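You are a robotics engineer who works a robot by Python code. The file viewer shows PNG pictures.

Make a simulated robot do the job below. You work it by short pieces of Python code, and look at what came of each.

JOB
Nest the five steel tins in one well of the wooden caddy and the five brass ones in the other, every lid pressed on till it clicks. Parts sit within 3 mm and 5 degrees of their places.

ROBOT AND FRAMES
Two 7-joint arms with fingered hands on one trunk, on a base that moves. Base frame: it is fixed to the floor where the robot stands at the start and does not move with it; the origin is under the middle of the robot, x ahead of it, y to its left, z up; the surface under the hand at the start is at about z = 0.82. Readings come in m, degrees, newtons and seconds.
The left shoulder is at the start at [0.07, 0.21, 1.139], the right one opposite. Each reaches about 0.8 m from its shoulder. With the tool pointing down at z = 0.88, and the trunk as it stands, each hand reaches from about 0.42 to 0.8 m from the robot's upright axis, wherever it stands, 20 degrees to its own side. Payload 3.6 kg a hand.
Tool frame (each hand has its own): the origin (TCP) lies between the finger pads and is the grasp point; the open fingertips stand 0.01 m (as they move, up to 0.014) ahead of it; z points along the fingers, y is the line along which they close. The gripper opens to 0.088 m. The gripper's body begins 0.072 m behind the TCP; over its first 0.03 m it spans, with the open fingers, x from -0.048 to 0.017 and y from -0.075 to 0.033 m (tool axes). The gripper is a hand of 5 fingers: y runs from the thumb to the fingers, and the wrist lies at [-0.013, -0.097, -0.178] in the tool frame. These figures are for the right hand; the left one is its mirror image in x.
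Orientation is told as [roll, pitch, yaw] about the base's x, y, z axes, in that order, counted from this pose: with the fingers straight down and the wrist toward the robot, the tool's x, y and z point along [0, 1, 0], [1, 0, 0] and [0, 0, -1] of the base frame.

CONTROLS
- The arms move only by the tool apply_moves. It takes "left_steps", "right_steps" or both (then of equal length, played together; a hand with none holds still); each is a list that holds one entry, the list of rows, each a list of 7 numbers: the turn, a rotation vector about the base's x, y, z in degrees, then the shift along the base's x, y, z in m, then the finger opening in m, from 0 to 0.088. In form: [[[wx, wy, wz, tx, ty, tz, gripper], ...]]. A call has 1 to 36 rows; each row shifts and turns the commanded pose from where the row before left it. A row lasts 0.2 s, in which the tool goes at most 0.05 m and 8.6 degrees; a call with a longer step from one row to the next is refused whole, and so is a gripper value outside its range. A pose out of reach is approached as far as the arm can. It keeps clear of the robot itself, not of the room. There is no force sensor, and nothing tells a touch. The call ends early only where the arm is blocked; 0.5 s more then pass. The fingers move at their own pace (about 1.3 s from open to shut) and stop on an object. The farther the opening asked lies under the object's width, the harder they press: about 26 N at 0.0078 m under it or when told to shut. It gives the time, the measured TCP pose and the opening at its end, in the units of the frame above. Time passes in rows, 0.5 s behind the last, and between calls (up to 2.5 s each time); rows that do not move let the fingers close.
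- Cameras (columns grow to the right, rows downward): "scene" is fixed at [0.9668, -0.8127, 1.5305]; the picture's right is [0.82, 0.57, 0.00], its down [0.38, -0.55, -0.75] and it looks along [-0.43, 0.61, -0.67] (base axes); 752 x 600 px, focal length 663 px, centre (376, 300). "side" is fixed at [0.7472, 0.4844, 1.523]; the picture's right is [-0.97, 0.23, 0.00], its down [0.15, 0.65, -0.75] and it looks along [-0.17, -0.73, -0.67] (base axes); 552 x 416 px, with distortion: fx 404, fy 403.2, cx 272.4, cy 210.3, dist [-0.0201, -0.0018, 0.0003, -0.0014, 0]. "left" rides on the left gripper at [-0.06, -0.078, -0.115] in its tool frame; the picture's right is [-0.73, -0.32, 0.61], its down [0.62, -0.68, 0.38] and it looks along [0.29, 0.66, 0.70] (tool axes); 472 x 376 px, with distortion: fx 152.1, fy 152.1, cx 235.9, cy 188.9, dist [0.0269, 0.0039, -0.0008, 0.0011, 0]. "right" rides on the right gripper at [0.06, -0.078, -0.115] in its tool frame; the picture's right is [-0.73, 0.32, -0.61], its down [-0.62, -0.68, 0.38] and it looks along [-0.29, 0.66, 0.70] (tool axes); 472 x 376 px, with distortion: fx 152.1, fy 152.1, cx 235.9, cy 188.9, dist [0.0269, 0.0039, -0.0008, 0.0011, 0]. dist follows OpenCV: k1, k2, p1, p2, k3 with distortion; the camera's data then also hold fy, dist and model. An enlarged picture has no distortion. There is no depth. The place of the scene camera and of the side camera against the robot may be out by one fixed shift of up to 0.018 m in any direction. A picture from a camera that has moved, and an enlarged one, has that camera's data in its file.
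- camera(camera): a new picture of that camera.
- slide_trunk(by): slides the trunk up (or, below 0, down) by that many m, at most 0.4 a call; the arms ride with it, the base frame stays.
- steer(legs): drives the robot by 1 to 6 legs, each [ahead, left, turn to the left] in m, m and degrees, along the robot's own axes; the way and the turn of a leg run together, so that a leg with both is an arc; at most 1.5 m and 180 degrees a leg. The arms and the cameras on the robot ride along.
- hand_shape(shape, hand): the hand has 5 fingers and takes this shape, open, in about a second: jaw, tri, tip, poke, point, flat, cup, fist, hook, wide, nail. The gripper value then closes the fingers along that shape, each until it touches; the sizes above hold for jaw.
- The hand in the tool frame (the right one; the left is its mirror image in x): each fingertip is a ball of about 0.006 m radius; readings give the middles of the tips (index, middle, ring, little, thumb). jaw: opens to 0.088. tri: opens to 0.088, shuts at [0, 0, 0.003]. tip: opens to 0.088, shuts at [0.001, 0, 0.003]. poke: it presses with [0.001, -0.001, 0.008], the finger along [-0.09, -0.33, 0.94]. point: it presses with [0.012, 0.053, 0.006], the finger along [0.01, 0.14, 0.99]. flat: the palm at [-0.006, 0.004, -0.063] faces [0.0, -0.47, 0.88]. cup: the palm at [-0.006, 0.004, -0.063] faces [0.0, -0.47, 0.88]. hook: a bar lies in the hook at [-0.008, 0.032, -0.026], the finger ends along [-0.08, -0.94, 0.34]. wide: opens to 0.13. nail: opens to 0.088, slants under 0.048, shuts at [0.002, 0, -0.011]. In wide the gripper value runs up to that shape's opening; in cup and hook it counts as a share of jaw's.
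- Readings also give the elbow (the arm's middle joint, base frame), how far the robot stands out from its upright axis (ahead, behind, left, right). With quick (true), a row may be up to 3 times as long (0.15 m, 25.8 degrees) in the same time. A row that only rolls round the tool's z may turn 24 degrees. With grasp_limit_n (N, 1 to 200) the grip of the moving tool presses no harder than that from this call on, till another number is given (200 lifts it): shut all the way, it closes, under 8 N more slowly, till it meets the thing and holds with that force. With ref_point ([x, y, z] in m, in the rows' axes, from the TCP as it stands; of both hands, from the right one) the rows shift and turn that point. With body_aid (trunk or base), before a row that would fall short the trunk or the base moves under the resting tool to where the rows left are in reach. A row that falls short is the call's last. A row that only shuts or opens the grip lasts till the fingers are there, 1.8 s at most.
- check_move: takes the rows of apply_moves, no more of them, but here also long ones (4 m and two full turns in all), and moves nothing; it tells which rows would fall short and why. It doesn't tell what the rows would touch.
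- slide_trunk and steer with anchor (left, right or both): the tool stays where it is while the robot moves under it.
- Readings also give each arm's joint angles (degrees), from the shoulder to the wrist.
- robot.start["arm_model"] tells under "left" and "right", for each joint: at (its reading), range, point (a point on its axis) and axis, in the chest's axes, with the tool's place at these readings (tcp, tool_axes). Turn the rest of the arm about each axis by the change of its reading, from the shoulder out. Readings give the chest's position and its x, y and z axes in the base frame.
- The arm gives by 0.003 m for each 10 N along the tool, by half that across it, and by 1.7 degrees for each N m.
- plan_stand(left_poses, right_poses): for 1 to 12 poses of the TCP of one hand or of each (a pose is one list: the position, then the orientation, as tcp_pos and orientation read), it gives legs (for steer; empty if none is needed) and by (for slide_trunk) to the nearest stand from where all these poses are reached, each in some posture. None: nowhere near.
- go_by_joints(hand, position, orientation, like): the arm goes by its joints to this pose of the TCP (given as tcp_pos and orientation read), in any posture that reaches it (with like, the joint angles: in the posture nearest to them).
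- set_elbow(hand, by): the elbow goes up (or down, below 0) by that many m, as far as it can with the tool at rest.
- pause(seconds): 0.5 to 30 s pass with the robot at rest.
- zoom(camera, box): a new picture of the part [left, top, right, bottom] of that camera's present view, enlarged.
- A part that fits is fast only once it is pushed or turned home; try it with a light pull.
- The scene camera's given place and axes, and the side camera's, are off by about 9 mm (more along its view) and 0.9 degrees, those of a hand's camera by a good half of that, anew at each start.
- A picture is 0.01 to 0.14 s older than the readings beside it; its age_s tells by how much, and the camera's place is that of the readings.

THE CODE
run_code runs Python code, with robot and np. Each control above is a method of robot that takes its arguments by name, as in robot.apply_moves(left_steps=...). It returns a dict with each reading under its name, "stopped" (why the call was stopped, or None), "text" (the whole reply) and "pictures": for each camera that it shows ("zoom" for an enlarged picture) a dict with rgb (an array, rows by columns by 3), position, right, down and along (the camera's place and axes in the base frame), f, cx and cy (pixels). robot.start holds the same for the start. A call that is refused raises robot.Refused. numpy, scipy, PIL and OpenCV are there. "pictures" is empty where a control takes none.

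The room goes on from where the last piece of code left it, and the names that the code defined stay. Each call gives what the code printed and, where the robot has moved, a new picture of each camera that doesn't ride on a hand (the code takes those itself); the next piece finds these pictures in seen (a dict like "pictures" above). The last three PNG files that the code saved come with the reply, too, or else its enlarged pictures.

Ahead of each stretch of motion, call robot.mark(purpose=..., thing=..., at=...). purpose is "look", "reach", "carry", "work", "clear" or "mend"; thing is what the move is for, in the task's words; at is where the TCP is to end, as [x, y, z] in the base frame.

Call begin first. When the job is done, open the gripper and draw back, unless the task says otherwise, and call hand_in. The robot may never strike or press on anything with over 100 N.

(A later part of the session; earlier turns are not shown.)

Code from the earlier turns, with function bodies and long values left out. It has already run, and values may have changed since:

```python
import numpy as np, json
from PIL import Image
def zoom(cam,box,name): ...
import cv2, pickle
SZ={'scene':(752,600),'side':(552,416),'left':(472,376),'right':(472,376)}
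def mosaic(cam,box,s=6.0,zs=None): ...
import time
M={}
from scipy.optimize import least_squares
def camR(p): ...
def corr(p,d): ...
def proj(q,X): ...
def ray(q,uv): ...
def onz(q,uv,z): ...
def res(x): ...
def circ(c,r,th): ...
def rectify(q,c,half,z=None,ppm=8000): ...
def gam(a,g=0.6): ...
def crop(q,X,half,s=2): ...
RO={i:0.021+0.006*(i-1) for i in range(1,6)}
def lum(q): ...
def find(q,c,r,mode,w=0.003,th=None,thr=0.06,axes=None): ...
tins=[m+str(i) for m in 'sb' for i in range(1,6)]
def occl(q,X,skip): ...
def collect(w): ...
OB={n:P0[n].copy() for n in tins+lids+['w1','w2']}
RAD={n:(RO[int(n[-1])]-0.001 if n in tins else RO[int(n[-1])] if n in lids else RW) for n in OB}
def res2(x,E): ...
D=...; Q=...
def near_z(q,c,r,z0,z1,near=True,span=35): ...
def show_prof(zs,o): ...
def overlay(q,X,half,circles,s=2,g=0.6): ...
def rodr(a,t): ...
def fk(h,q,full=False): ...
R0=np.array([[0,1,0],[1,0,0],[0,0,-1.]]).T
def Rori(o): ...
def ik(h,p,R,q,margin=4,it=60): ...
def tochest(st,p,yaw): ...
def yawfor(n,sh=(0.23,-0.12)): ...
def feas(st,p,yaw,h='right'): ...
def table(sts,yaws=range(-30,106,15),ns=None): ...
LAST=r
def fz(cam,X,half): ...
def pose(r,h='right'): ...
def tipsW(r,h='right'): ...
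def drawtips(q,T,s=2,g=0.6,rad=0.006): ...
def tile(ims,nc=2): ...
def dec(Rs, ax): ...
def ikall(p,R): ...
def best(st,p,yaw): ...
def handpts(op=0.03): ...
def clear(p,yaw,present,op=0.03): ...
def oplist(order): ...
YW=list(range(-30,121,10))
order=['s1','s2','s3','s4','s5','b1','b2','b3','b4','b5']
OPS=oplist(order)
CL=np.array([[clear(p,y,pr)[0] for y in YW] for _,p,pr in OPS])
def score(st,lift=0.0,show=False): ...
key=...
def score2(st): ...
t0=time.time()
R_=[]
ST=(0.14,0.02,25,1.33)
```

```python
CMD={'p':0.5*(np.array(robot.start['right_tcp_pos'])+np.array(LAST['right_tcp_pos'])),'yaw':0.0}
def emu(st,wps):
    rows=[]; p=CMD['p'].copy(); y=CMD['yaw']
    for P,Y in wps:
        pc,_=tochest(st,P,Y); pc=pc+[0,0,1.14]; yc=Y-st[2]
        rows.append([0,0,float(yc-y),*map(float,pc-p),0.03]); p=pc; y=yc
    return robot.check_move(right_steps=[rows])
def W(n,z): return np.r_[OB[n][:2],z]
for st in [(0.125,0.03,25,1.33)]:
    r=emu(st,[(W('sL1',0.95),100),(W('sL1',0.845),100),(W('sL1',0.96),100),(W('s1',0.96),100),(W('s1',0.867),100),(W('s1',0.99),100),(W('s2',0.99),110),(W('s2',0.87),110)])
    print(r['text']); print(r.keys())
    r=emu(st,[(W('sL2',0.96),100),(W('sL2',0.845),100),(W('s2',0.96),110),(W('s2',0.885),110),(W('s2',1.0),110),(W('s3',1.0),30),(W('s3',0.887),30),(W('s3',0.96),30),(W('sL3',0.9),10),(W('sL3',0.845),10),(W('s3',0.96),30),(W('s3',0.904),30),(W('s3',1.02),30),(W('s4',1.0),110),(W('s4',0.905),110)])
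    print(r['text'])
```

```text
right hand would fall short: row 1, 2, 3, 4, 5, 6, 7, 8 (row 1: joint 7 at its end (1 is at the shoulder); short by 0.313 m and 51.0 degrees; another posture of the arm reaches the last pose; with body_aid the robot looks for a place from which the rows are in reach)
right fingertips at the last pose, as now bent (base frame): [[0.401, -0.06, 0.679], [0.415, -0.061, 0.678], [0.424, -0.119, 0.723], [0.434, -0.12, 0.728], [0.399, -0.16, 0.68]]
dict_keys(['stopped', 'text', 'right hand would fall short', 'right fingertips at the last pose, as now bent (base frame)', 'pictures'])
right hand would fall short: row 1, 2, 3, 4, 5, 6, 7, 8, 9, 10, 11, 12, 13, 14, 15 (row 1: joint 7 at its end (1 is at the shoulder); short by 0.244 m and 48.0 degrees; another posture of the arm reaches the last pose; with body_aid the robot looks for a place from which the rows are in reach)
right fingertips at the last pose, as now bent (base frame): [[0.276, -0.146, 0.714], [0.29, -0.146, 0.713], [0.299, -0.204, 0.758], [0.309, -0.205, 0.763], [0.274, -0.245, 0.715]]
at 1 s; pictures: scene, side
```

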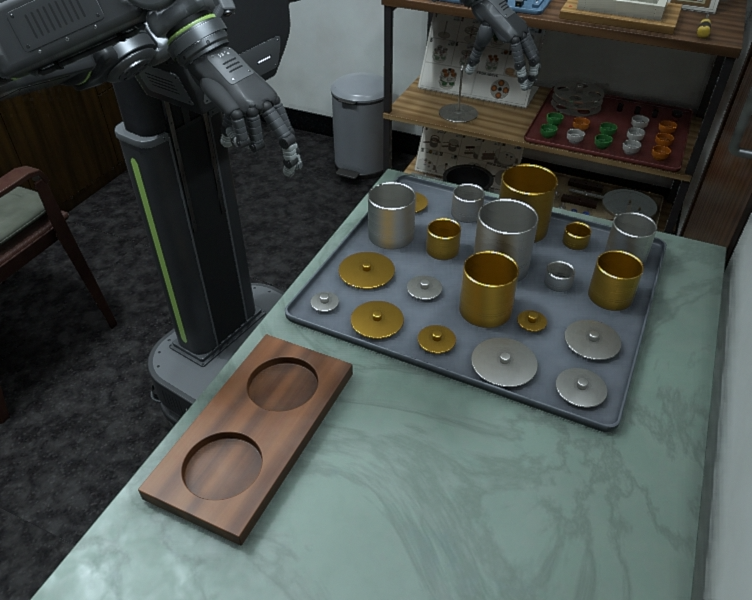

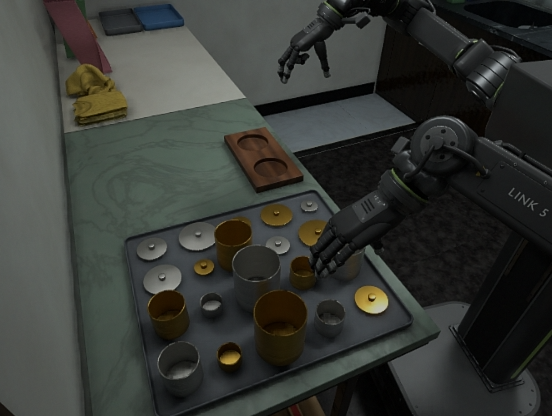

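```python
def bestb(st,p,yaw,br):
    pc,R=tochest(st,p,yaw); o=ikall(pc,R)
    if o is None: return -99,None,None
    qs,mg,el=o; ok=(qs[:,0]>-40)&(qs[:,2]<40)&(qs[:,1]>5)&(qs[:,5]*br>0)&(el[:,1]<-0.24)
    mg=np.where(ok,mg,-99); i=mg.argmax(); return mg[i],qs[i],el[i]
ST=(0.125,0.03,25,1.33)
for br in (1,-1):
    print('branch',br); print('          ',' '.join('%3d'%y for y in YW))
    for (nm,p,pr),c in zip(OPS,CL):
        if nm.startswith('lid') and nm[-1]!='1': continue
        ms=[bestb(ST,p,y,br)[0] for y in YW]
        print('%10s'%nm,' '.join(('%3d'%x if x>-50 else '  .') for x in ms))
np.set_printoptions(precision=2)
for n,z,y in [('sL1',.845,100),('s1',.867,100),('s1',.867,-20),('s2',.87,110),('s3',.89,30),('sL3',.845,10),('s4',.905,110),('w2',.945,20)]:
    for br in (1,-1): print(n,y,br,*bestb(ST,W(n,z),y,br))
np.set_printoptions(precision=4)
```

```text
branch 1
           -30 -20 -10   0  10  20  30  40  50  60  70  80  90 100 110 120
  pick sL1  -3   1   7  14  21  26  28  30  33  -6   5   6  42  44  45  42
   lid  s1  18  21  18  15  11  11  18  30  22  27  43  37  29  19   4   .
   into s2   0   0   4   5   6   0  -5 -10  -3   6  14  19  24  30  40  43
  pick sL2   6   1  -6 -13  -6   2  13  22  26  31  40  47  50  48  44  37
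   into s3   .   .  16  21  24  25  24   7  14   2   .   .   .   .   .   .
  pick sL3  17  20  21  19  11   6   .   .   .   .   .   .   .   .   .   .
   into s4  -6  -5   1   7   3  -2  -2   0   8  10  12  14  16  18  21  23
  pick sL4  24  28  29  31  30  24  21  13   .   .   .   .   .   .   .   .
   into s5   6   9  12   9   4   3   8  17  24  23  19  28  45  42  36  31
  pick sL5  17  11   6  10  20  30  26  45  39  33  24  13   .   .   .   .
   well w2  38  41  42  43  41  34  28  19  11   4   .   .   .   .   .   .
  pick bL1  20  16  10   5   8  17  28  26  36  42  36  28  18   3   .   .
   lid  b1  15  19  22  22  20  18  17  23  32  21  29  33  24  13   .   .
   into b2   0   1   5   1  -6 -14  -6   3  13  19  23  28  36  41  45  42
  pick bL2   3  -4  -7   0  10  17  23  29  57  61  55  47  38  32  26  20
   into b3  24  28  31  30  30  36  29  18  25  16  -3   .   .   .   .   .
  pick bL3 -17 -11  -4   4  13  12   4  -2  -5  -1   6  14  23  28  32  35
   into b4  11  10   5   1   4  12  21  26  19  26  48  48  42  35  29  23
  pick bL4  -5 -11  -5   1   8  22  26  39  42  45  48  52  51  44  38  32
   into b5   7   9  11  14  15  11   8  10  16  26  26  18  26  42  41  36
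  pick bL5  11   6   3   3   6  11  15  19  24  23  26  31  34  36  38  40
   well w1   6  19  29  32  36  37  37  38  39  40  35  29  24  20  17  15
branch -1
           -30 -20 -10   0  10  20  30  40  50  60  70  80  90 100 110 120
  pick sL1   7  14  20  22  24  26  28  30  31  -6   5   6   3  14  29  35
   lid  s1  18  21  25  30  36  43  49  54  53  48  43  37  29  19   4   .
   into s2   0   0   4   5   7  12  16  24  32  33  35  38  41  44  48  43
  pick sL2   8  14  20  24  30  31  33  35  37  40  43  47  50  42  38  34
   into s3   .   .  16  21  24  25  24  21  14   2   .   .   .   .   .   .
  pick sL3  17  20  21  19  15   6   .   .   .   .   .   .   .   .   .   .
   into s4  -6  -5   1   7   7   6   6   7   8  10  12  14  16  18  21  23
  pick sL4  24  28  30  31  30  27  21  13   .   .   .   .   .   .   .   .
   into s5   6   9  12  16  21  28  32  34  37  40  43  47  47  42  36  30
  pick sL5  30  36  43  51  57  54  50  45  39  33  24  13   .   .   .   .
   well w2  26  30  33  38  40  34  28  19  11   3   .   .   .   .   .   .
  pick bL1  24  28  33  40  47  54  56  52  48  42  36  28  18   3   .   .
   lid  b1  15  19  22  26  31  37  43  49  48  44  39  33  24  13   .   .
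   into b2   0   1   5  12  17  19  24  26  27  29  32  35  38  41  45  42
  pick bL2  22  27  34  42  45  47  50  54  56  51  44  37  31  26  22  17
   into b3  24  28  33  38  39  38  35  31  25  16  -3   .   .   .   .   .
  pick bL3 -17 -11  -4   4  13  19  23  23  23  24  25  26  28  30  33  35
   into b4  11  16  22  28  36  37  40  42  46  50  52  45  37  32  27  21
  pick bL4  18  24  29  30  31  33  36  39  29  29  31  35  39  35  31  28
   into b5   7   9  11  14  17  21  27  34  41  43  46  49  49  45  41  34
  pick bL5  11  11  15  18  19  20  21  23  25  27  29  31  34  36  38  40
   well w1  25  27  29  26  19  26  24  25  21  19  16  15  17  15  12  11
sL1 100 1 44.11320125807693 [ 27.54  87.79 -96.    99.89 -20.19  25.37  43.37] [ 0.08 -0.52 -0.04]
sL1 100 -1 14.51089273903699 [ -35.09   85.81  -30.12   99.89  149.49  -27.04 -128.6 ] [ 0.07 -0.51 -0.04]
s1 100 1 19.406566328813255 [  70.69   32.71 -125.99   39.41  -11.46   49.43   72.48] [ 0.32 -0.36 -0.1 ]
s1 100 -1 19.406566328813255 [  63.5    35.43 -103.05   39.41  144.58  -52.17  -99.36] [ 0.3  -0.36 -0.12]
s1 -20 1 21.175333781678376 [  73.63   34.54 -121.1    77.14 -140.41   59.82  -59.27] [ 0.32 -0.36 -0.09]
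s1 -20 -1 21.17913713778863 [  73.63   34.54 -121.1    77.14   39.59  -59.82  120.74] [ 0.32 -0.36 -0.09]
s2 110 1 40.04824988971694 [ 44.98  46.13 -82.76  96.08 -95.93  39.41 131.95] [ 0.24 -0.41 -0.16]
s2 110 -1 47.923433677904185 [ 55.46  46.14 -97.21  96.08  90.01 -31.81 -47.36] [ 0.26 -0.41 -0.13]
s3 30 1 25.373470918174853 [  72.41   20.18 -116.86   45.37 -110.38   23.28 -133.37] [ 0.35 -0.29 -0.1 ]
s3 30 -1 25.373470918174853 [  72.41   20.18 -116.86   45.37   69.61  -23.28   46.64] [ 0.35 -0.29 -0.1 ]
sL3 10 1 11.361429561645082 [  34.11   26.53    9.58   35.33 -151.89   40.02  160.64] [ 0.24 -0.35 -0.21]
sL3 10 -1 15.325769559448808 [ 33.82  29.47   0.16  35.33  34.36 -38.4  -15.15] [ 0.24 -0.36 -0.2 ]
s4 110 1 21.61547613318082 [  62.56   71.72 -114.59  122.38  -99.43   22.77  135.57] [ 0.17 -0.49 -0.07]
s4 110 -1 21.61547613318082 [  62.56   71.72 -114.59  122.38   80.56  -22.77  -44.42] [ 0.17 -0.49 -0.07]
w2 20 1 34.844979165395955 [  26.1    99.79 -112.16   65.28   49.89   44.8    51.45] [ 0.05 -0.52  0.02]
w2 20 -1 34.00375580989402 [  10.65   99.03 -101.15   65.28 -124.33  -47.   -130.87] [ 0.06 -0.52  0.02]
at 1 s; pictures: none, as the robot has not moved
```

```python
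robot.mark(purpose='reach',thing='the tray of tins and lids (stand that reaches all parts and the caddy)',at=[0.703,-0.075,1.324])
r=robot.slide_trunk(by=0.19); print(r['stopped'],r['chest position'],r['right_tcp_pos'])
r=robot.steer(legs=[[0.138,-0.005,25]]); print(r['text']); LAST=r
```

```text
None [0.0036, -0.0012, 1.3266] [0.4727, -0.3326, 1.3239]
time: 6.2
left_tcp_pos: [0.5782, 0.3884, 1.2602]
left_orientation: [0.2, 0.3, 25.4]
left_width: 0.0877
left_shape: jaw
left_fingertips: [[-0.0042, 0.0497, 0.002], [0.0095, 0.0504, 0.0028], [0.0232, 0.0499, 0.0], [0.0353, 0.048, -0.0153], [-0.0001, -0.05, 0.0007]]
left_joint angles: [106.6, 43.5, -90.1, 107.4, 71.5, -81.2, 65.3]
left_elbow: [0.239, 0.5166, 1.3961]
right_tcp_pos: [0.7096, -0.0701, 1.3225]
right_orientation: [0.1, 0.3, 25.4]
right_width: 0.0862
right_shape: tri
right_fingertips: [[0.0066, 0.0489, 0.0014], [-0.0069, 0.0494, 0.0034], [-0.0205, -0.0063, -0.0459], [-0.0307, -0.0068, -0.0522], [-0.0002, -0.0501, 0.0012]]
right_joint angles: [133.6, 75.4, -105.4, 114.1, -92.1, 81.1, -141.3]
right_elbow: [0.4888, -0.359, 1.3935]
trunk travel left (down, up): [-0.863, 0.077]
robot x, y, heading: [0.1385, 0.0285, 25.3]
stands out: [0.616, 0.267, 0.462, 0.569]
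chest position: [0.1442, 0.0296, 1.3269]
chest axes: [[0.9038, 0.428, -0.0038], [-0.428, 0.9038, 0.0004], [0.0036, 0.0013, 1.0]]
at 6 s; pictures: scene, side
```

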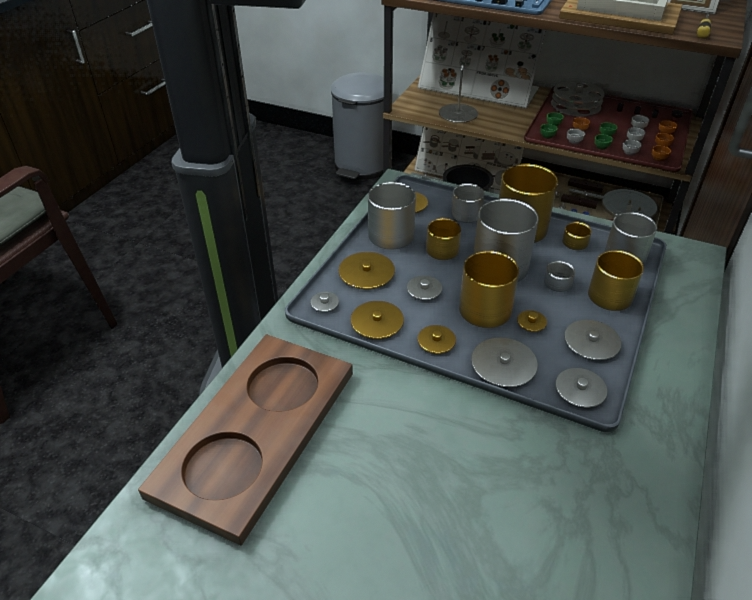

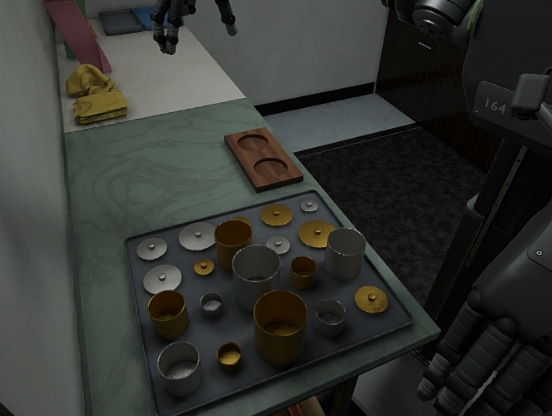

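```python
ST=(0.143,0.0296,25.35,1.327)
np.set_printoptions(precision=2)
for z in (1.02,0.95,0.845):
  for y in (40,60,80,100):
    print(z,y,*bestb(ST,W('sL1',z),y,-1))
for n,z,y in [('s1',.96,100),('s1',.867,100),('s2',.96,105),('s2',.87,105)]: print(n,z,*bestb(ST,W(n,z),y,-1))
pc,R=tochest(ST,W('sL1',0.845),60); qs,mg,el=ikall(pc,R); print(np.c_[qs,el][(mg>5)&(qs[:,5]<0)&(qs[:,2]<0)])
pc,R=tochest(ST,W('sL1',1.0),60); qs,mg,el=ikall(pc,R); print(np.c_[qs,el][(mg>2)&(qs[:,5]<0)&(qs[:,2]<0)])
np.set_printoptions(precision=4)
```

```text
1.02 40 0.9390996126722087 [-35.73 132.48 -64.48 143.06 -74.47 -55.32 158.57] [ 0.19 -0.45  0.15]
1.02 60 6.668146754500299 [-39.62 135.86 -61.65 137.33 -91.5  -53.16 160.42] [ 0.21 -0.44  0.15]
1.02 80 11.778185205108343 [  45.44  123.91  -99.18  132.22  142.49  -25.2  -100.97] [-0.04 -0.48  0.1 ]
1.02 100 15.836114690245324 [  34.69  119.49  -87.58  128.16  144.11  -35.49 -113.93] [-0.   -0.49  0.1 ]
0.95 40 10.156169872595115 [-37.5  115.16 -56.49 133.84 -67.35 -47.93 146.72] [ 0.15 -0.5   0.08]
0.95 60 15.299156235351575 [-33.9  116.46 -57.16 128.7  -88.31 -37.79 151.44] [ 0.14 -0.5   0.09]
0.95 80 20.00046883056558 [  53.49  112.6  -114.31  124.    143.69  -18.61 -107.89] [-0.02 -0.5   0.05]
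0.95 100 23.79940246919689 [  52.6   108.92 -108.92  120.2   134.17  -32.35 -110.99] [ 0.   -0.51  0.04]
0.845 40 -8.369134315110387 [ 121.08  155.37 -154.5   115.43   65.47  -34.67  -44.01] [-0.15 -0.35 -0.16]
0.845 60 13.725039765690184 [  52.22   91.15 -133.27  110.88  -94.72  -21.03  147.23] [ 0.07 -0.52 -0.02]
0.845 80 -0.894973942902638 [-38.35  14.2   39.17 106.59  70.34 -81.89 -91.19] [-0.1  -0.3  -0.24]
0.845 100 -2.513573195864538 [ -39.74   26.57   30.6   103.04   76.56  -83.51 -101.33] [-0.08 -0.36 -0.22]
s1 0.96 30.999422015216794 [ 72.4   51.63 -98.43  69.58 127.45 -50.   -77.58] [ 0.27 -0.43 -0.07]
s1 0.867 30.937021222035128 [ 58.36  41.56 -90.06  51.08 128.92 -50.06 -90.42] [ 0.28 -0.39 -0.13]
s2 0.96 28.42690975835518 [  79.11   51.96 -114.78  115.57   79.94  -27.62  -18.25] [ 0.27 -0.43 -0.05]
s2 0.87 41.991819309249735 [  59.54   47.42 -104.88  102.01   77.83  -25.21  -28.66] [ 0.26 -0.42 -0.12]
[[  52.22   91.15 -133.27  110.88  -94.72  -21.03  147.23    0.07   -0.52   -0.02]]
[[ -61.62  141.7   -53.03  135.16  -83.34  -69.61  159.08    0.27   -0.42    0.09]
 [ -56.9   139.    -53.9   135.16  -84.81  -64.92  158.55    0.26   -0.43    0.1 ]
 [ -51.93  136.38  -55.11  135.16  -86.29  -60.22  158.14    0.24   -0.44    0.11]
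 [ -46.64  133.84  -56.7   135.16  -87.8   -55.52  157.85    0.22   -0.45    0.12]
 [ -41.    131.43  -58.71  135.16  -89.39  -50.81  157.71    0.2    -0.46    0.13]
 [ -34.96  129.16  -61.19  135.16  -91.07  -46.09  157.73    0.18   -0.46    0.14]
 [ -28.45  127.08  -64.16  135.16  -92.91  -41.38  157.96    0.16   -0.47    0.14]
 [ -21.46  125.23  -67.67  135.16  -94.98  -36.68  158.48    0.13   -0.48    0.14]
 [ -13.96  123.66  -71.72  135.16  -97.39  -31.99  159.38    0.11   -0.48    0.14]
 [  -5.99  122.41  -76.26  135.16 -100.33  -27.34  160.84    0.09   -0.48    0.14]
 [   2.38  121.53  -81.23  135.16 -104.14  -22.73  163.2     0.07   -0.49    0.14]
 [  11.04  121.04  -86.49  135.16 -109.46  -18.21  167.09    0.04   -0.49    0.13]
 [  37.01  122.1  -102.27  135.16 -159.74   -7.28 -146.82   -0.02   -0.48    0.11]
 [  45.12  123.24 -106.96  135.16  160.89   -7.23 -108.84   -0.04   -0.48    0.1 ]
 [  52.76  124.72 -111.16  135.16  132.75   -9.88  -82.09   -0.06   -0.48    0.08]
 [  59.91  126.49 -114.83  135.16  118.    -13.75  -68.73   -0.08   -0.47    0.07]
 [  66.56  128.5  -117.97  135.16  109.64  -18.06  -61.78   -0.1    -0.47    0.06]
 [  72.75  130.71 -120.6   135.16  104.26  -22.58  -57.83   -0.11   -0.46    0.04]
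 [  78.51  133.09 -122.75  135.16  100.41  -27.18  -55.43   -0.12   -0.45    0.02]
 [  83.89  135.59 -124.46  135.16   97.45  -31.84  -53.94   -0.14   -0.44    0.01]
 [  88.96  138.19 -125.78  135.16   95.03  -36.52  -53.03   -0.15   -0.43   -0.01]
 [  93.75  140.86 -126.75  135.16   92.95  -41.23  -52.51   -0.15   -0.42   -0.03]
 [  98.31  143.59 -127.41  135.16   91.1   -45.94  -52.27   -0.16   -0.41   -0.05]]
at 6 s; pictures: none, as the robot has not moved
```

```python
np.set_printoptions(precision=2)
def lst(n,z,y,mn=5):
    pc,R=tochest(ST,W(n,z),y); qs,mg,el=ikall(pc,R); k=(mg>mn)&(qs[:,5]<0)&(qs[:,2]<0)&(qs[:,0]>-20)
    print(n,z,y); print(np.c_[qs,el][k][::2])
lst('sL1',0.845,115); lst('sL1',1.0,115); lst('sL1',0.845,100,-5);lst('sL1',0.845,20)
np.set_printoptions(precision=4)
```

```text
sL1 0.845 115
[[  36.21   87.64 -103.71  101.1   144.47  -30.88 -133.67    0.09   -0.51   -0.04]]
sL1 1.0 115
[[   8.58  115.57  -68.33  124.07  152.07  -36.14 -131.26    0.06   -0.5     0.11]
 [  28.81  113.31  -81.73  124.07  138.47  -41.3  -119.41    0.02   -0.5     0.09]
 [  50.78  113.2   -96.89  124.07  127.87  -47.89 -110.62   -0.01   -0.5     0.06]
 [  71.29  115.28 -110.56  124.07  119.57  -55.4  -104.24   -0.04   -0.5     0.02]
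 [  88.37  119.05 -120.74  124.07  112.89  -63.49  -99.61   -0.06   -0.49   -0.01]
 [ 102.08  123.92 -127.39  124.07  107.29  -71.96  -96.27   -0.08   -0.48   -0.05]]
sL1 0.845 100
[[ 138.12  150.1  -151.61  103.04   79.43  -79.6  -100.49   -0.09   -0.37   -0.21]]
sL1 0.845 20
[[ -0.89  87.14 -85.28 119.71 -47.56 -47.32 132.63   0.07  -0.51  -0.04]]
at 6 s; pictures: none, as the robot has not moved
```

```python
def fromchest(st,p): 
    return rodr(np.array([0,0,1.]),np.radians(st[2]))@p+[st[0],st[1],st[3]]
pc,R=tochest(ST,W('sL1',0.99),105); qs,mg,el=ikall(pc,R)
like=qs[np.linalg.norm(qs-[20,114,-76,125,145,-35,-122],axis=1).argmin()]; print(like)
q0=np.array(LAST['right_joint angles'])
for t in np.linspace(0,1,11):
    p,R,pts,_=fk('right',q0+t*(like-q0),True); print(round(t,1),fromchest(ST,p),fromchest(ST,pts[5]),fromchest(ST,pts[3]),R[:,2])
```

```text
[  19.3989  114.1075  -79.3084  124.3195  151.6548  -31.9084 -125.7762]
0.0 [ 0.7057 -0.0685  1.3264] [ 0.6233 -0.1216  1.504 ] [ 0.4904 -0.3583  1.3944] [ 0.0018  0.0008 -1.    ]
0.1 [ 0.6395 -0.0156  1.2812] [ 0.6434 -0.1315  1.4477] [ 0.4881 -0.3664  1.3677] [-0.2638  0.4527 -0.8518]
0.2 [0.5938 0.0184 1.2886] [ 0.6532 -0.1457  1.392 ] [ 0.4789 -0.3764  1.3461] [-0.4071  0.8015 -0.4381]
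0.3 [0.5966 0.0295 1.3162] [ 0.6533 -0.1639  1.3393] [ 0.4644 -0.3873  1.3313] [-0.2981  0.9506  0.0864]
0.4 [0.6444 0.0152 1.3236] [ 0.6447 -0.1852  1.2918] [ 0.4467 -0.3983  1.3244] [0.0597 0.8659 0.4966]
0.5 [ 0.7064 -0.0243  1.285 ] [ 0.6291 -0.2088  1.251 ] [ 0.4282 -0.4081  1.3257] [0.5244 0.5904 0.6136]
0.6 [ 0.7429 -0.0828  1.2027] [ 0.6081 -0.2336  1.2182] [ 0.411  -0.4157  1.335 ] [0.89   0.2291 0.3943]
0.7 [ 0.7273 -0.1473  1.1032] [ 0.5839 -0.2586  1.1938] [ 0.3974 -0.4201  1.3513] [ 0.9946 -0.0884 -0.0549]
0.8 [ 0.659  -0.2017  1.0214] [ 0.5582 -0.2826  1.1778] [ 0.389  -0.4204  1.3729] [ 0.8014 -0.2541 -0.5415]
0.9 [ 0.5623 -0.2321  0.9823] [ 0.5331 -0.3046  1.1695] [ 0.3873 -0.416   1.3976] [ 0.4101 -0.2176 -0.8857]
1.0 [ 0.4727 -0.2335  0.99  ] [ 0.51   -0.3239  1.1677] [ 0.3929 -0.4066  1.4229] [-0. -0. -1.]
at 6 s; pictures: none, as the robot has not moved
```

```python
tgt=W('sL1',0.99)
robot.mark(purpose='reach',thing='knob of the smallest steel lid',at=[float(x) for x in W('sL1',0.845)])
r=robot.go_by_joints(hand='right',position=[float(x) for x in tgt],orientation=[0,0,105],like=[float(x) for x in like]); LAST=r
def brief(r):
    print('t',r['time'],'stop',r['stopped'],'tcp',r['right_tcp_pos'],r['right_orientation'],'w',r['right_width'],'q',r['right_joint angles'],'chest',r['chest position'])
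    print('  tips',[r['right_fingertips'][i] for i in (0,1,4)])
brief(r)
CMD={'p':tgt.copy(),'yaw':105.0,'g':0.088}
def chk(wps):
    rows=[]; p=CMD['p'].copy(); y=CMD['yaw']
    for P,Y in wps:
        rows.append([0,0,float(Y-y),*map(float,P-p),0.03]); p=P; y=Y
    r=robot.check_move(right_steps=[rows]); print(r['text'].split('\nright fingertips')[0])
S1=[(W('sL1',0.845),105),(W('sL1',0.96),105),(W('s1',0.96),105),(W('s1',0.86),105),(W('s1',0.99),105),(W('s2',0.99),105),(W('s2',0.87),105)]
S2=[(W('s2',0.96),105),(W('sL2',0.96),90),(W('sL2',0.845),90),(W('sL2',0.96),90),(W('s2',0.96),105),(W('s2',0.88),105),(W('s2',1.0),105),(W('s3',1.0),30),(W('s3',0.887),30)]
S3=[(W('s3',0.95),30),(W('sL3',0.93),10),(W('sL3',0.845),10),(W('s3',0.96),30),(W('s3',0.90),30),(W('s3',1.02),30),(W('s4',1.0),105),(W('s4',0.905),105)]
chk(S1); chk(S1+S2+S3)
```

```text
t 11.5 stop None tcp [0.472, -0.2326, 0.9886] [0.0, 0.0, 104.7] w 0.0862 q [25.2, 113.5, -83.3, 124.7, 146.8, -32.5, -121.4] chest [0.1412, 0.0261, 1.3299]
  tips [[0.0066, 0.0489, 0.0014], [-0.0069, 0.0494, 0.0034], [-0.0002, -0.0501, 0.0012]]
every row is in reach
Traceback (most recent call last):
  File "code27", line 18, in <module>
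    chk(S1); chk(S1+S2+S3)
             ~~~^^^^^^^^^^
  File "code27", line 14, in chk
    r=robot.check_move(right_steps=[rows]); print(r['text'].split('\nright fingertips')[0])
Refused: row 24 goes too far
at 12 s; pictures: scene, side
```

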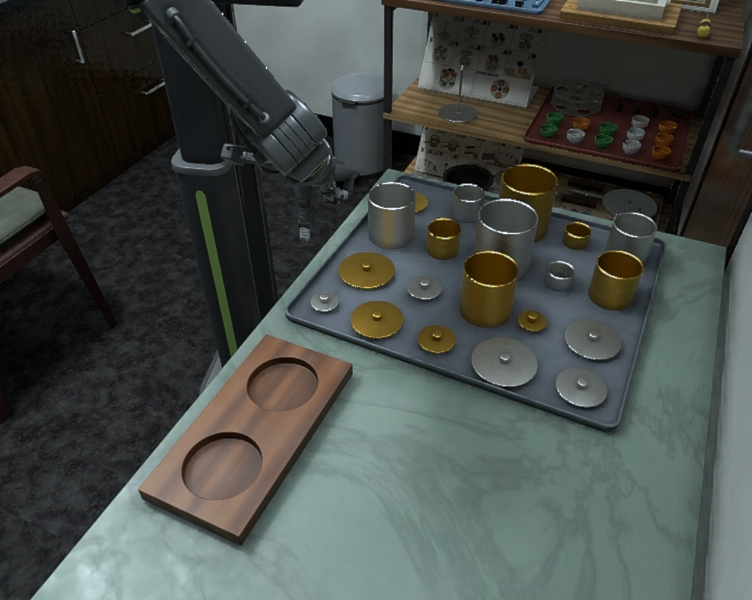

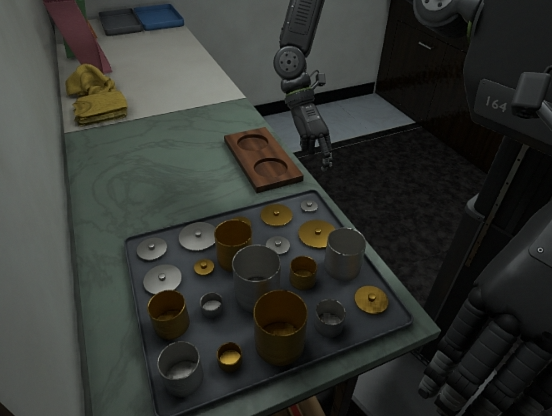

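```python
chk(S1+S2+S3[:-2]+[(W('s4',1.0),105)])
def rows_for(wps,g=None,v=0.04,wv=7.0,nmin=2,blend=0.03,ease=True):
    """flowing path through way-points [(p,yaw)], corners rounded, eased ends; g: final opening or list per way-point"""
    P=[np.r_[CMD['p'],CMD['yaw'],CMD['g']]]
    gs=g if isinstance(g,(list,tuple)) else [CMD['g'] if g is None else g]*len(wps)
    for (p,y),gg in zip(wps,gs): P.append(np.r_[p,y,gg])
    P=np.array(P,float); pts=[P[0]]
    for i in range(1,len(P)-1):
        a,b=P[i-1]-P[i],P[i+1]-P[i]; la,lb=np.linalg.norm(a[:3]),np.linalg.norm(b[:3])
        bl=blend[i-1] if isinstance(blend,(list,tuple)) else blend
        d=min(bl,la*.5,lb*.5)
        A=P[i]+a*d/max(la,1e-9); B=P[i]+b*d/max(lb,1e-9)
        for t in np.linspace(0,1,12): pts.append((1-t)**2*A+2*t*(1-t)*P[i]+t*t*B)
    pts.append(P[-1]); pts=np.array(pts)
    dl=np.diff(pts,axis=0); c=np.maximum(np.linalg.norm(dl[:,:3],axis=1)/v,abs(dl[:,3])/wv)+1e-9
    s=np.r_[0,np.cumsum(c)]; L=s[-1]
    if ease:
        n=max(nmin,int(np.ceil(L+2)) if L>2 else int(np.ceil(L*2)))
        w=np.minimum(1,np.minimum(np.arange(n)+.5,n-np.arange(n)-.5)/2.0)
    else:
        n=max(nmin,int(np.ceil(L))); w=np.ones(n)
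    u=np.r_[0,np.cumsum(w)]/w.sum()*L
    Z_=np.stack([np.interp(u,s,pts[:,k]) for k in range(5)],1); d=np.diff(Z_,axis=0)
    return [[0.,0.,float(d[i,3]),*map(float,d[i,:3]),float(np.clip(Z_[i+1,4],0,0.088))] for i in range(n)]
LOG=[]
def play(rows,**kw):
    global LAST
    r=robot.apply_moves(right_steps=[rows],**kw); LAST=r
    a=np.array(rows); CMD['p']=CMD['p']+a[:,3:6].sum(0); CMD['yaw']+=a[:,2].sum(); CMD['g']=rows[-1][6]
    brief(r); print('  cmd',CMD['p'],round(CMD['yaw'],1),'meas-cmd mm',np.round((np.array(r['right_tcp_pos'])-CMD['p'])*1000,1),len(rows),'rows')
    if r['stopped']: print(r['text'])
    LOG.append((dict(CMD),r)); return r
def go(wps,g=None,lim=None,**kw):
    return play(rows_for(wps,g,**kw),**({} if lim is None else dict(grasp_limit_n=lim)))
go([(W('sL1',0.872),105)],g=0.034)
def hz(X,half):
    """zoom of the right hand camera about X"""
    b=robot.camera(camera='right')['pictures']['right']; q=corr(b,DH); W_,H_=SZ['right']
    Y=q['R']@(np.array(X)-q['C']); x,y=Y[:2]/Y[2]; r2=x*x+y*y; kk=1+0.0269*r2+0.0039*r2*r2
    u,v=q['cx']+q['f']*x*kk,q['cy']+q['f']*y*kk
    hw=max(W_/12,half/Y[2]*q['f']); hh=hw*H_/W_
    u=min(max(u,hw),W_-hw); v=min(max(v,hh),H_-hh)
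    p=robot.zoom(camera='right',box=[int(round(u-hw)),int(round(v-hh)),int(round(u+hw)),int(round(v+hh))])['pictures']['zoom']
    q=corr(p,DH); q['raw']=p; return q
DH=D[3].copy()
T=tipsW(LAST)[[0,1,4]]; c=CMD['p']-[0,0,0.015]
a=fz('scene',c,0.05); b=fz('side',c,0.05); h=hz(c,0.06)
def drawc(im,q,circles,s):
    for c,r,col in circles:
        for a in proj(q,circ(c,r,np.linspace(0,2*np.pi,60)))*s: cv2.circle(im,(int(a[0]),int(a[1])),1,col,-1)
    return im
def views(qs,T,circles,name='t.png'):
    ims=[]
    for q in qs:
        s=752/q['rgb'].shape[1]; ims.append(drawc(drawtips(q,T,s),q,circles,s))
    Image.fromarray(tile(ims,2)).save(name)
views([a,b,h],T,[(OB['sL1'],0.0215,(0,255,0))])
```

```text
every row is in reach
t 13.1 stop None tcp [0.4716, -0.2321, 0.8721] [0.0, 0.0, 104.7] w 0.0346 q [25.6, 93.2, -93.4, 107.6, 151.8, -25.3, -132.6] chest [0.1413, 0.0262, 1.3299]
  tips [[0.0071, 0.0208, 0.0035], [-0.0068, 0.0224, 0.0025], [-0.0002, -0.0219, 0.0016]]
  cmd [ 0.4727 -0.2336  0.872 ] 105.0 meas-cmd mm [-1.1  1.5  0.1] 5 rows
at 13 s; pictures: scene, side, t.png
```

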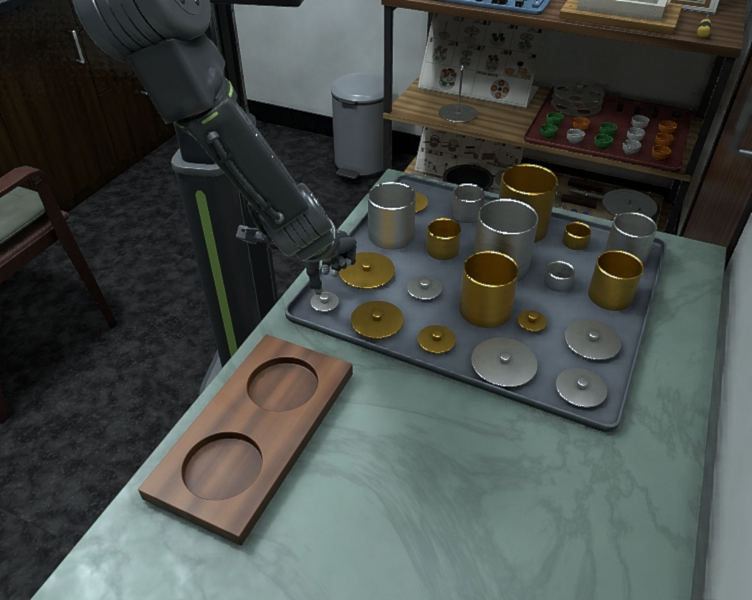

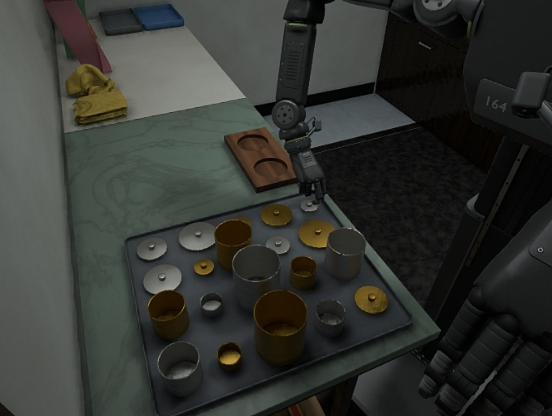

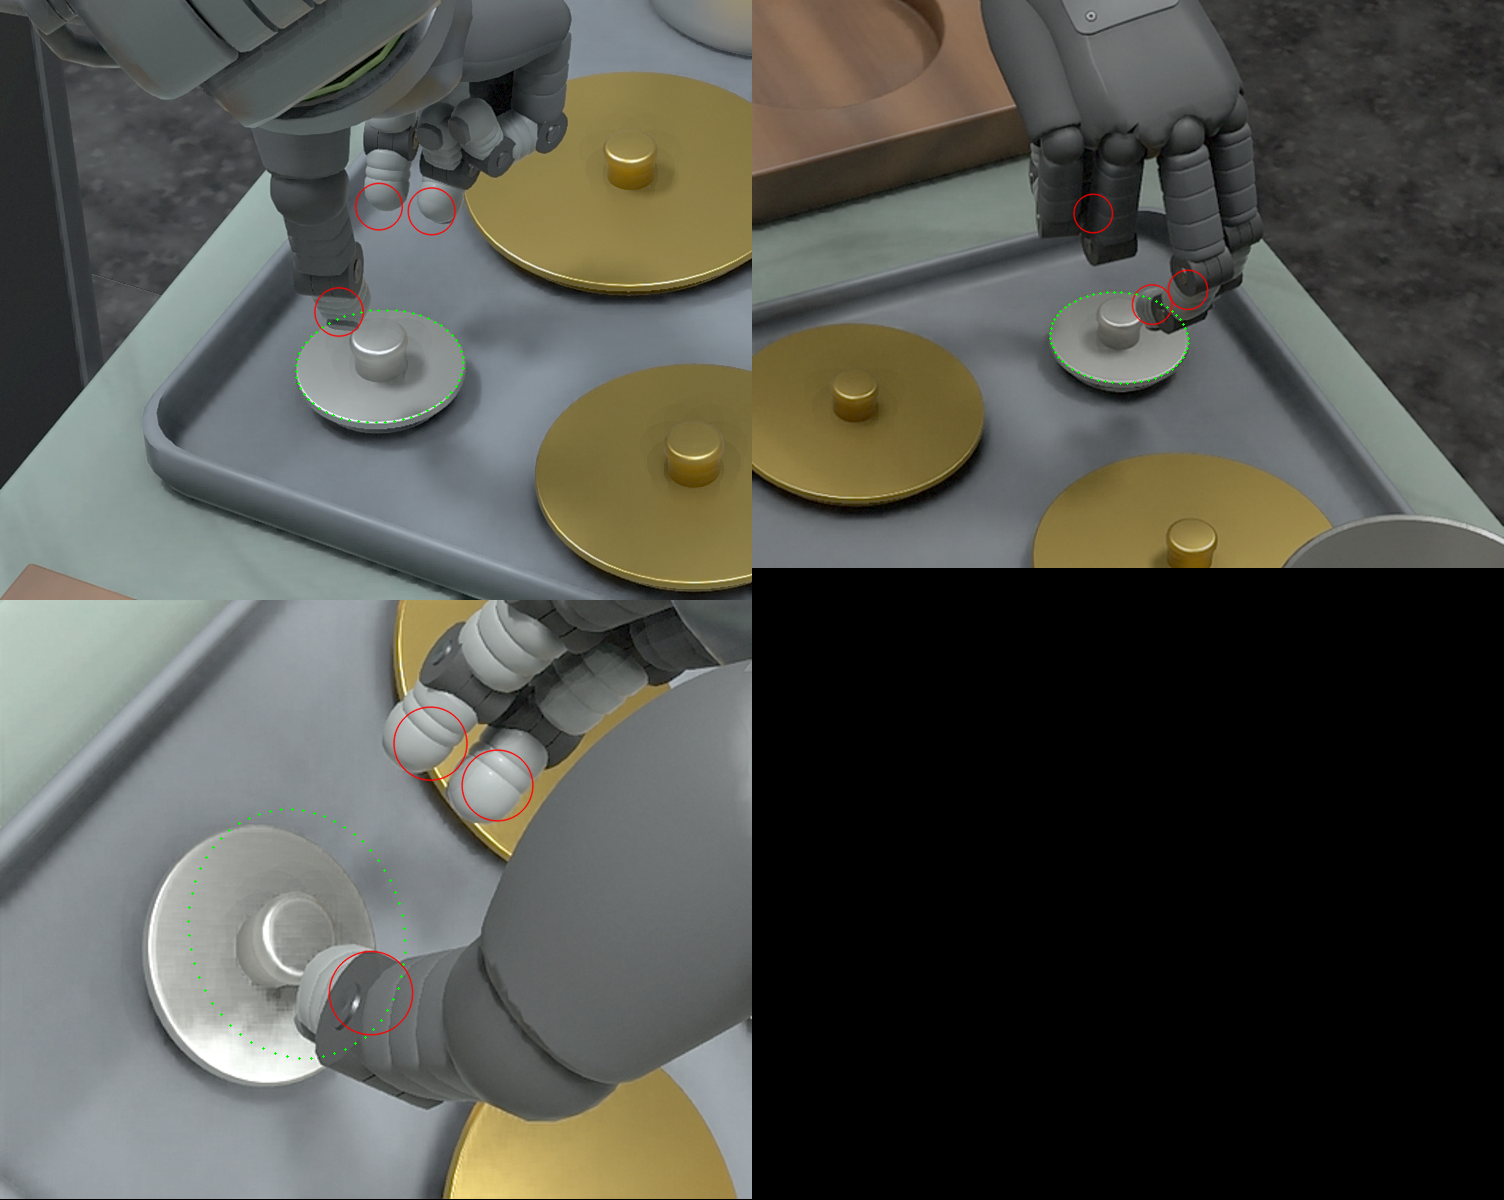

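```python
a=fz('scene',CMD['p'],0.02)
im=drawtips(a,T,2); 
c=robot.zoom(camera='right',box=[60,60,300,376])['pictures']['zoom']
Image.fromarray(im[200:1100,350:1200]).save('t.png')
MH=mosaic('right',[0,40,300,376],3)
Image.fromarray(MH['rgb']).save('t2.png')
q=corr(MH,np.zeros(6))
im=drawc(drawtips(q,T,1,1.0),q,[(OB[n],RAD[n],(0,255,0)) for n in OB if (OB[n]-q['C'])@q['R'][2]>0.08],1)
Image.fromarray(im).save('t2.png')
```

```text
at 13 s; pictures: t.png, t2.png
```

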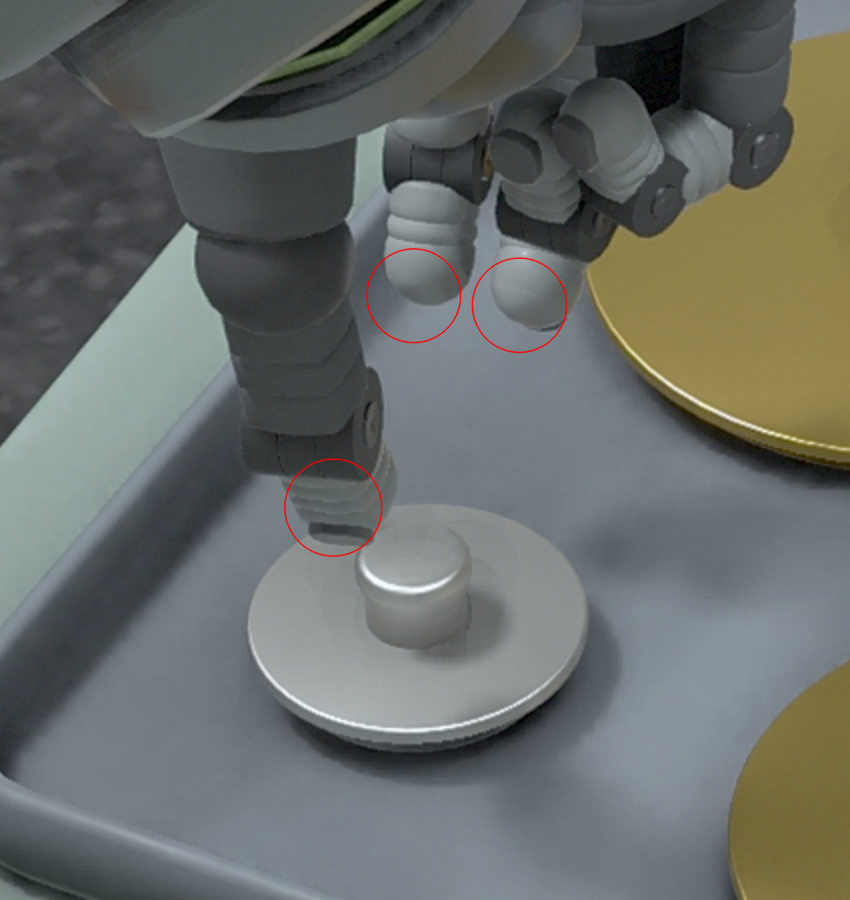

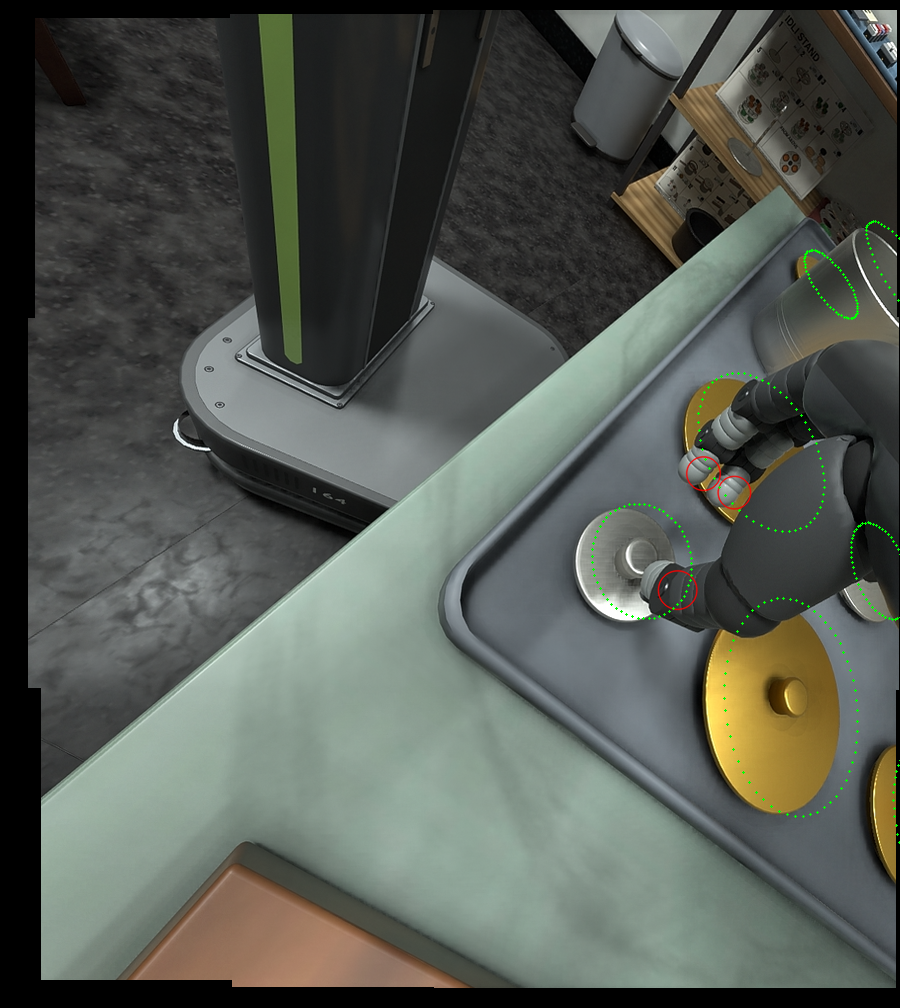

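```python
def fitcam(p,d0,items,ws=(0.003,0.0015,0.001),prior=None,verbose=True):
    """fit the pose of a picture to known circles; items: (centre,r,mode,farhalf)"""
    d=np.array(d0,float); L=lum(corr(p,d))
    for w in ws:
        q=dict(corr(p,d),L=L); E=[]
        for c,r,mode,far in items:
            uv,X,th=find(q,c,r,mode,w)
            if len(uv)==0: continue
            if far:
                dd=q['C'][:2]-c[:2]; dd/=np.linalg.norm(dd); uv=uv[(np.cos(th)*dd[0]+np.sin(th)*dd[1])<0.2]
            E.append((c,r,uv))
        def f(x):
            qq=corr(p,x); o=[(np.linalg.norm(onz(qq,uv,c[2])[:,:2]-c[:2],axis=1)-r)/0.0002*0.17/np.linalg.norm(c-q['C']) for c,r,uv in E]
            return np.concatenate(o+[(x-d0)/(prior if prior is not None else np.r_[[0.01]*3,[0.005]*3])])
        s=least_squares(f,d,loss='cauchy',x_scale=0.001); d=s.x
    if verbose: print('fit',np.degrees(d[:3]),d[3:]*1000,'n',len(s.fun),'med',np.median(abs(s.fun)))
    return d
# seed from picked points
pts={'sL1':((641,553),0.0105),'bL4':((795,692),0.0105)}
def f(x):
    q=corr(MH,x); o=[(proj(q,OB[n]+[0,0,dz])-uv)/1.0 for n,(uv,dz) in pts.items()]
    o.append((proj(q,np.array([0.4545,-0.3453,0.8465]))-(243,864))/6)
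    o.append((proj(q,np.array([0.332,0.158,0.824]))-(780,186))/3)
    return np.concatenate(o+[x/np.r_[[0.01]*3,[0.005]*3]])
d0=least_squares(f,np.zeros(6),x_scale=0.001).x; print(d0)
dh=fitcam(MH,d0,[(OB[n],RAD[n],'edge',True) for n in ['sL1','bL4','bL5','bL3','sL2','bL2']]+[(OB['s4'],RAD['s4'],'ridge',False)])
q=corr(MH,dh); im=drawc(drawtips(q,T,2,1.0),q,[(OB[n],RAD[n],(0,255,0)) for n in OB if (OB[n]-q['C'])@q['R'][2]>0.08],2)
Image.fromarray(im[300:1800,1000:]).save('t2.png')
qh=corr(h['raw'],dh)
def tri(obs):
    A=np.zeros((3,3)); B=np.zeros(3)
    for q,uv in obs:
        d=ray(q,np.array(uv,float)); Pm=np.eye(3)-np.outer(d,d); A+=Pm; B+=Pm@q['C']
    X=np.linalg.solve(A,B); return X,[round(1000*np.linalg.norm(np.cross(X-q['C'],ray(q,np.array(uv,float)))),1) for q,uv in obs]
for i,(us,uh) in enumerate([((429,261),(416,738)),((536,285),(482,788)),((350,490),(335,985))]):
    X,e=tri([(a,((us[0]+350)/2,(us[1]+200)/2)),(qh,(uh[0],uh[1]-600))]); print(X,e,'minus reading mm',(X-T[i])*1000,'tool',(X-T[i])@pose(LAST)[1]*1000)
```

```text
[ 0.0018 -0.0028  0.0011  0.0072 -0.0017 -0.0055]
fit [ 0.1726 -0.0066  0.3802] [ 6.3765 -3.1058 -4.0237] n 182 med 0.5135612613810707
[ 0.4812 -0.2317  0.9078] [np.float64(8.7), np.float64(8.7)] minus reading mm [ 21.7007 -17.9125  39.1508] tool [-16.4449 -22.833  -39.1508]
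[ 0.4969 -0.2307  0.9115] [np.float64(9.4), np.float64(9.4)] minus reading mm [ 24.3578 -21.9731  41.9124] tool [-17.9846 -27.4349 -41.9124]
[ 0.4974 -0.2695  0.899 ] [np.float64(3.6), np.float64(3.6)] minus reading mm [ 20.0955 -16.2821  28.5337] tool [-15.306  -20.8485 -28.5337]
at 13 s; pictures: t2.png
```

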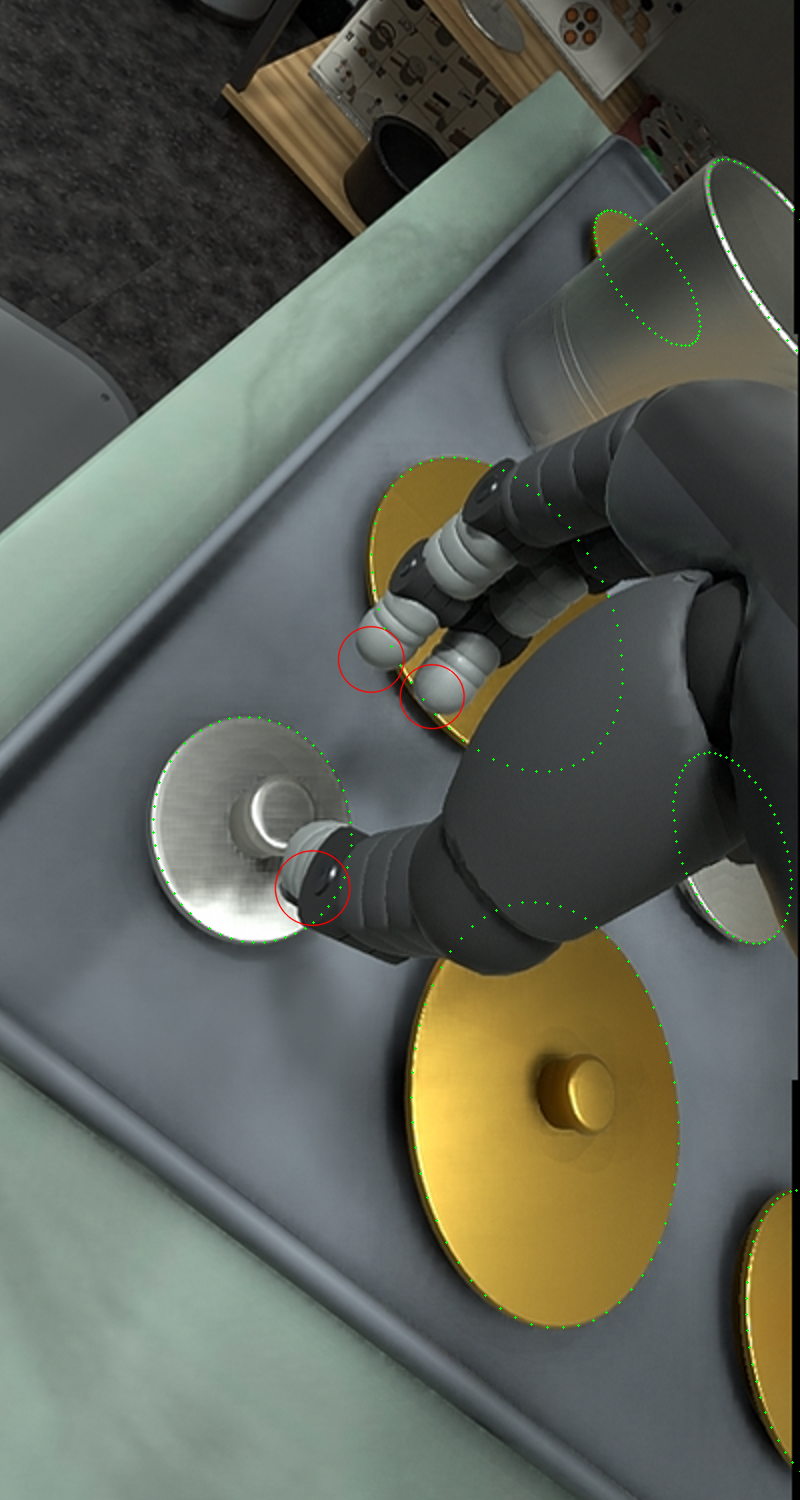

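```python
qh=corr(MH,dh)
for i,(us,uh) in enumerate([((429,261),(383,644)),((536,285),(442,688)),((350,490),(316,858))]):
    X,e=tri([(a,((us[0]+350)/2,(us[1]+200)/2)),(qh,(uh[0]/2+500,uh[1]/2+150))]); print(X,e,'minus reading mm',(X-T[i])*1000,'tool',(X-T[i])@pose(LAST)[1]*1000)
print('cam shift world',(qh['C']-MH['position'])*1000,'tool',(qh['C']-MH['position'])@pose(LAST)[1]*1000)
print('start right shift world',(Q['right']['C']-M['right']['position'])*1000,'tool',(Q['right']['C']-M['right']['position'])@R0*1000)
print('start left shift world',(Q['left']['C']-M['left']['position'])*1000)
b=fz('side',CMD['p'],0.02); Image.fromarray(drawtips(b,T,3,0.5)[250:1050,400:1300]).save('t.png')
```

```text
[ 0.4589 -0.21    0.8706] [np.float64(0.7), np.float64(0.7)] minus reading mm [-0.6027  3.7476  1.9984] tool [-0.368   3.7779 -1.9984]
[ 0.4728 -0.2057  0.8705] [np.float64(0.4), np.float64(0.4)] minus reading mm [0.2984 3.0162 0.8923] tool [-1.0541  2.8417 -0.8923]
[ 0.4756 -0.248   0.8684] [np.float64(0.2), np.float64(0.2)] minus reading mm [-1.7725  5.2597 -2.1469] tool [0.3798 5.5373 2.1469]
cam shift world [1.1015 1.8708 7.8602] tool [-1.5402  1.5301 -7.8602]
start right shift world [-4.7358  1.4645  7.7368] tool [ 1.4645 -4.7358 -7.7368]
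start left shift world [ 2.3268  0.5294 -2.6319]
at 13 s; pictures: t.png
```

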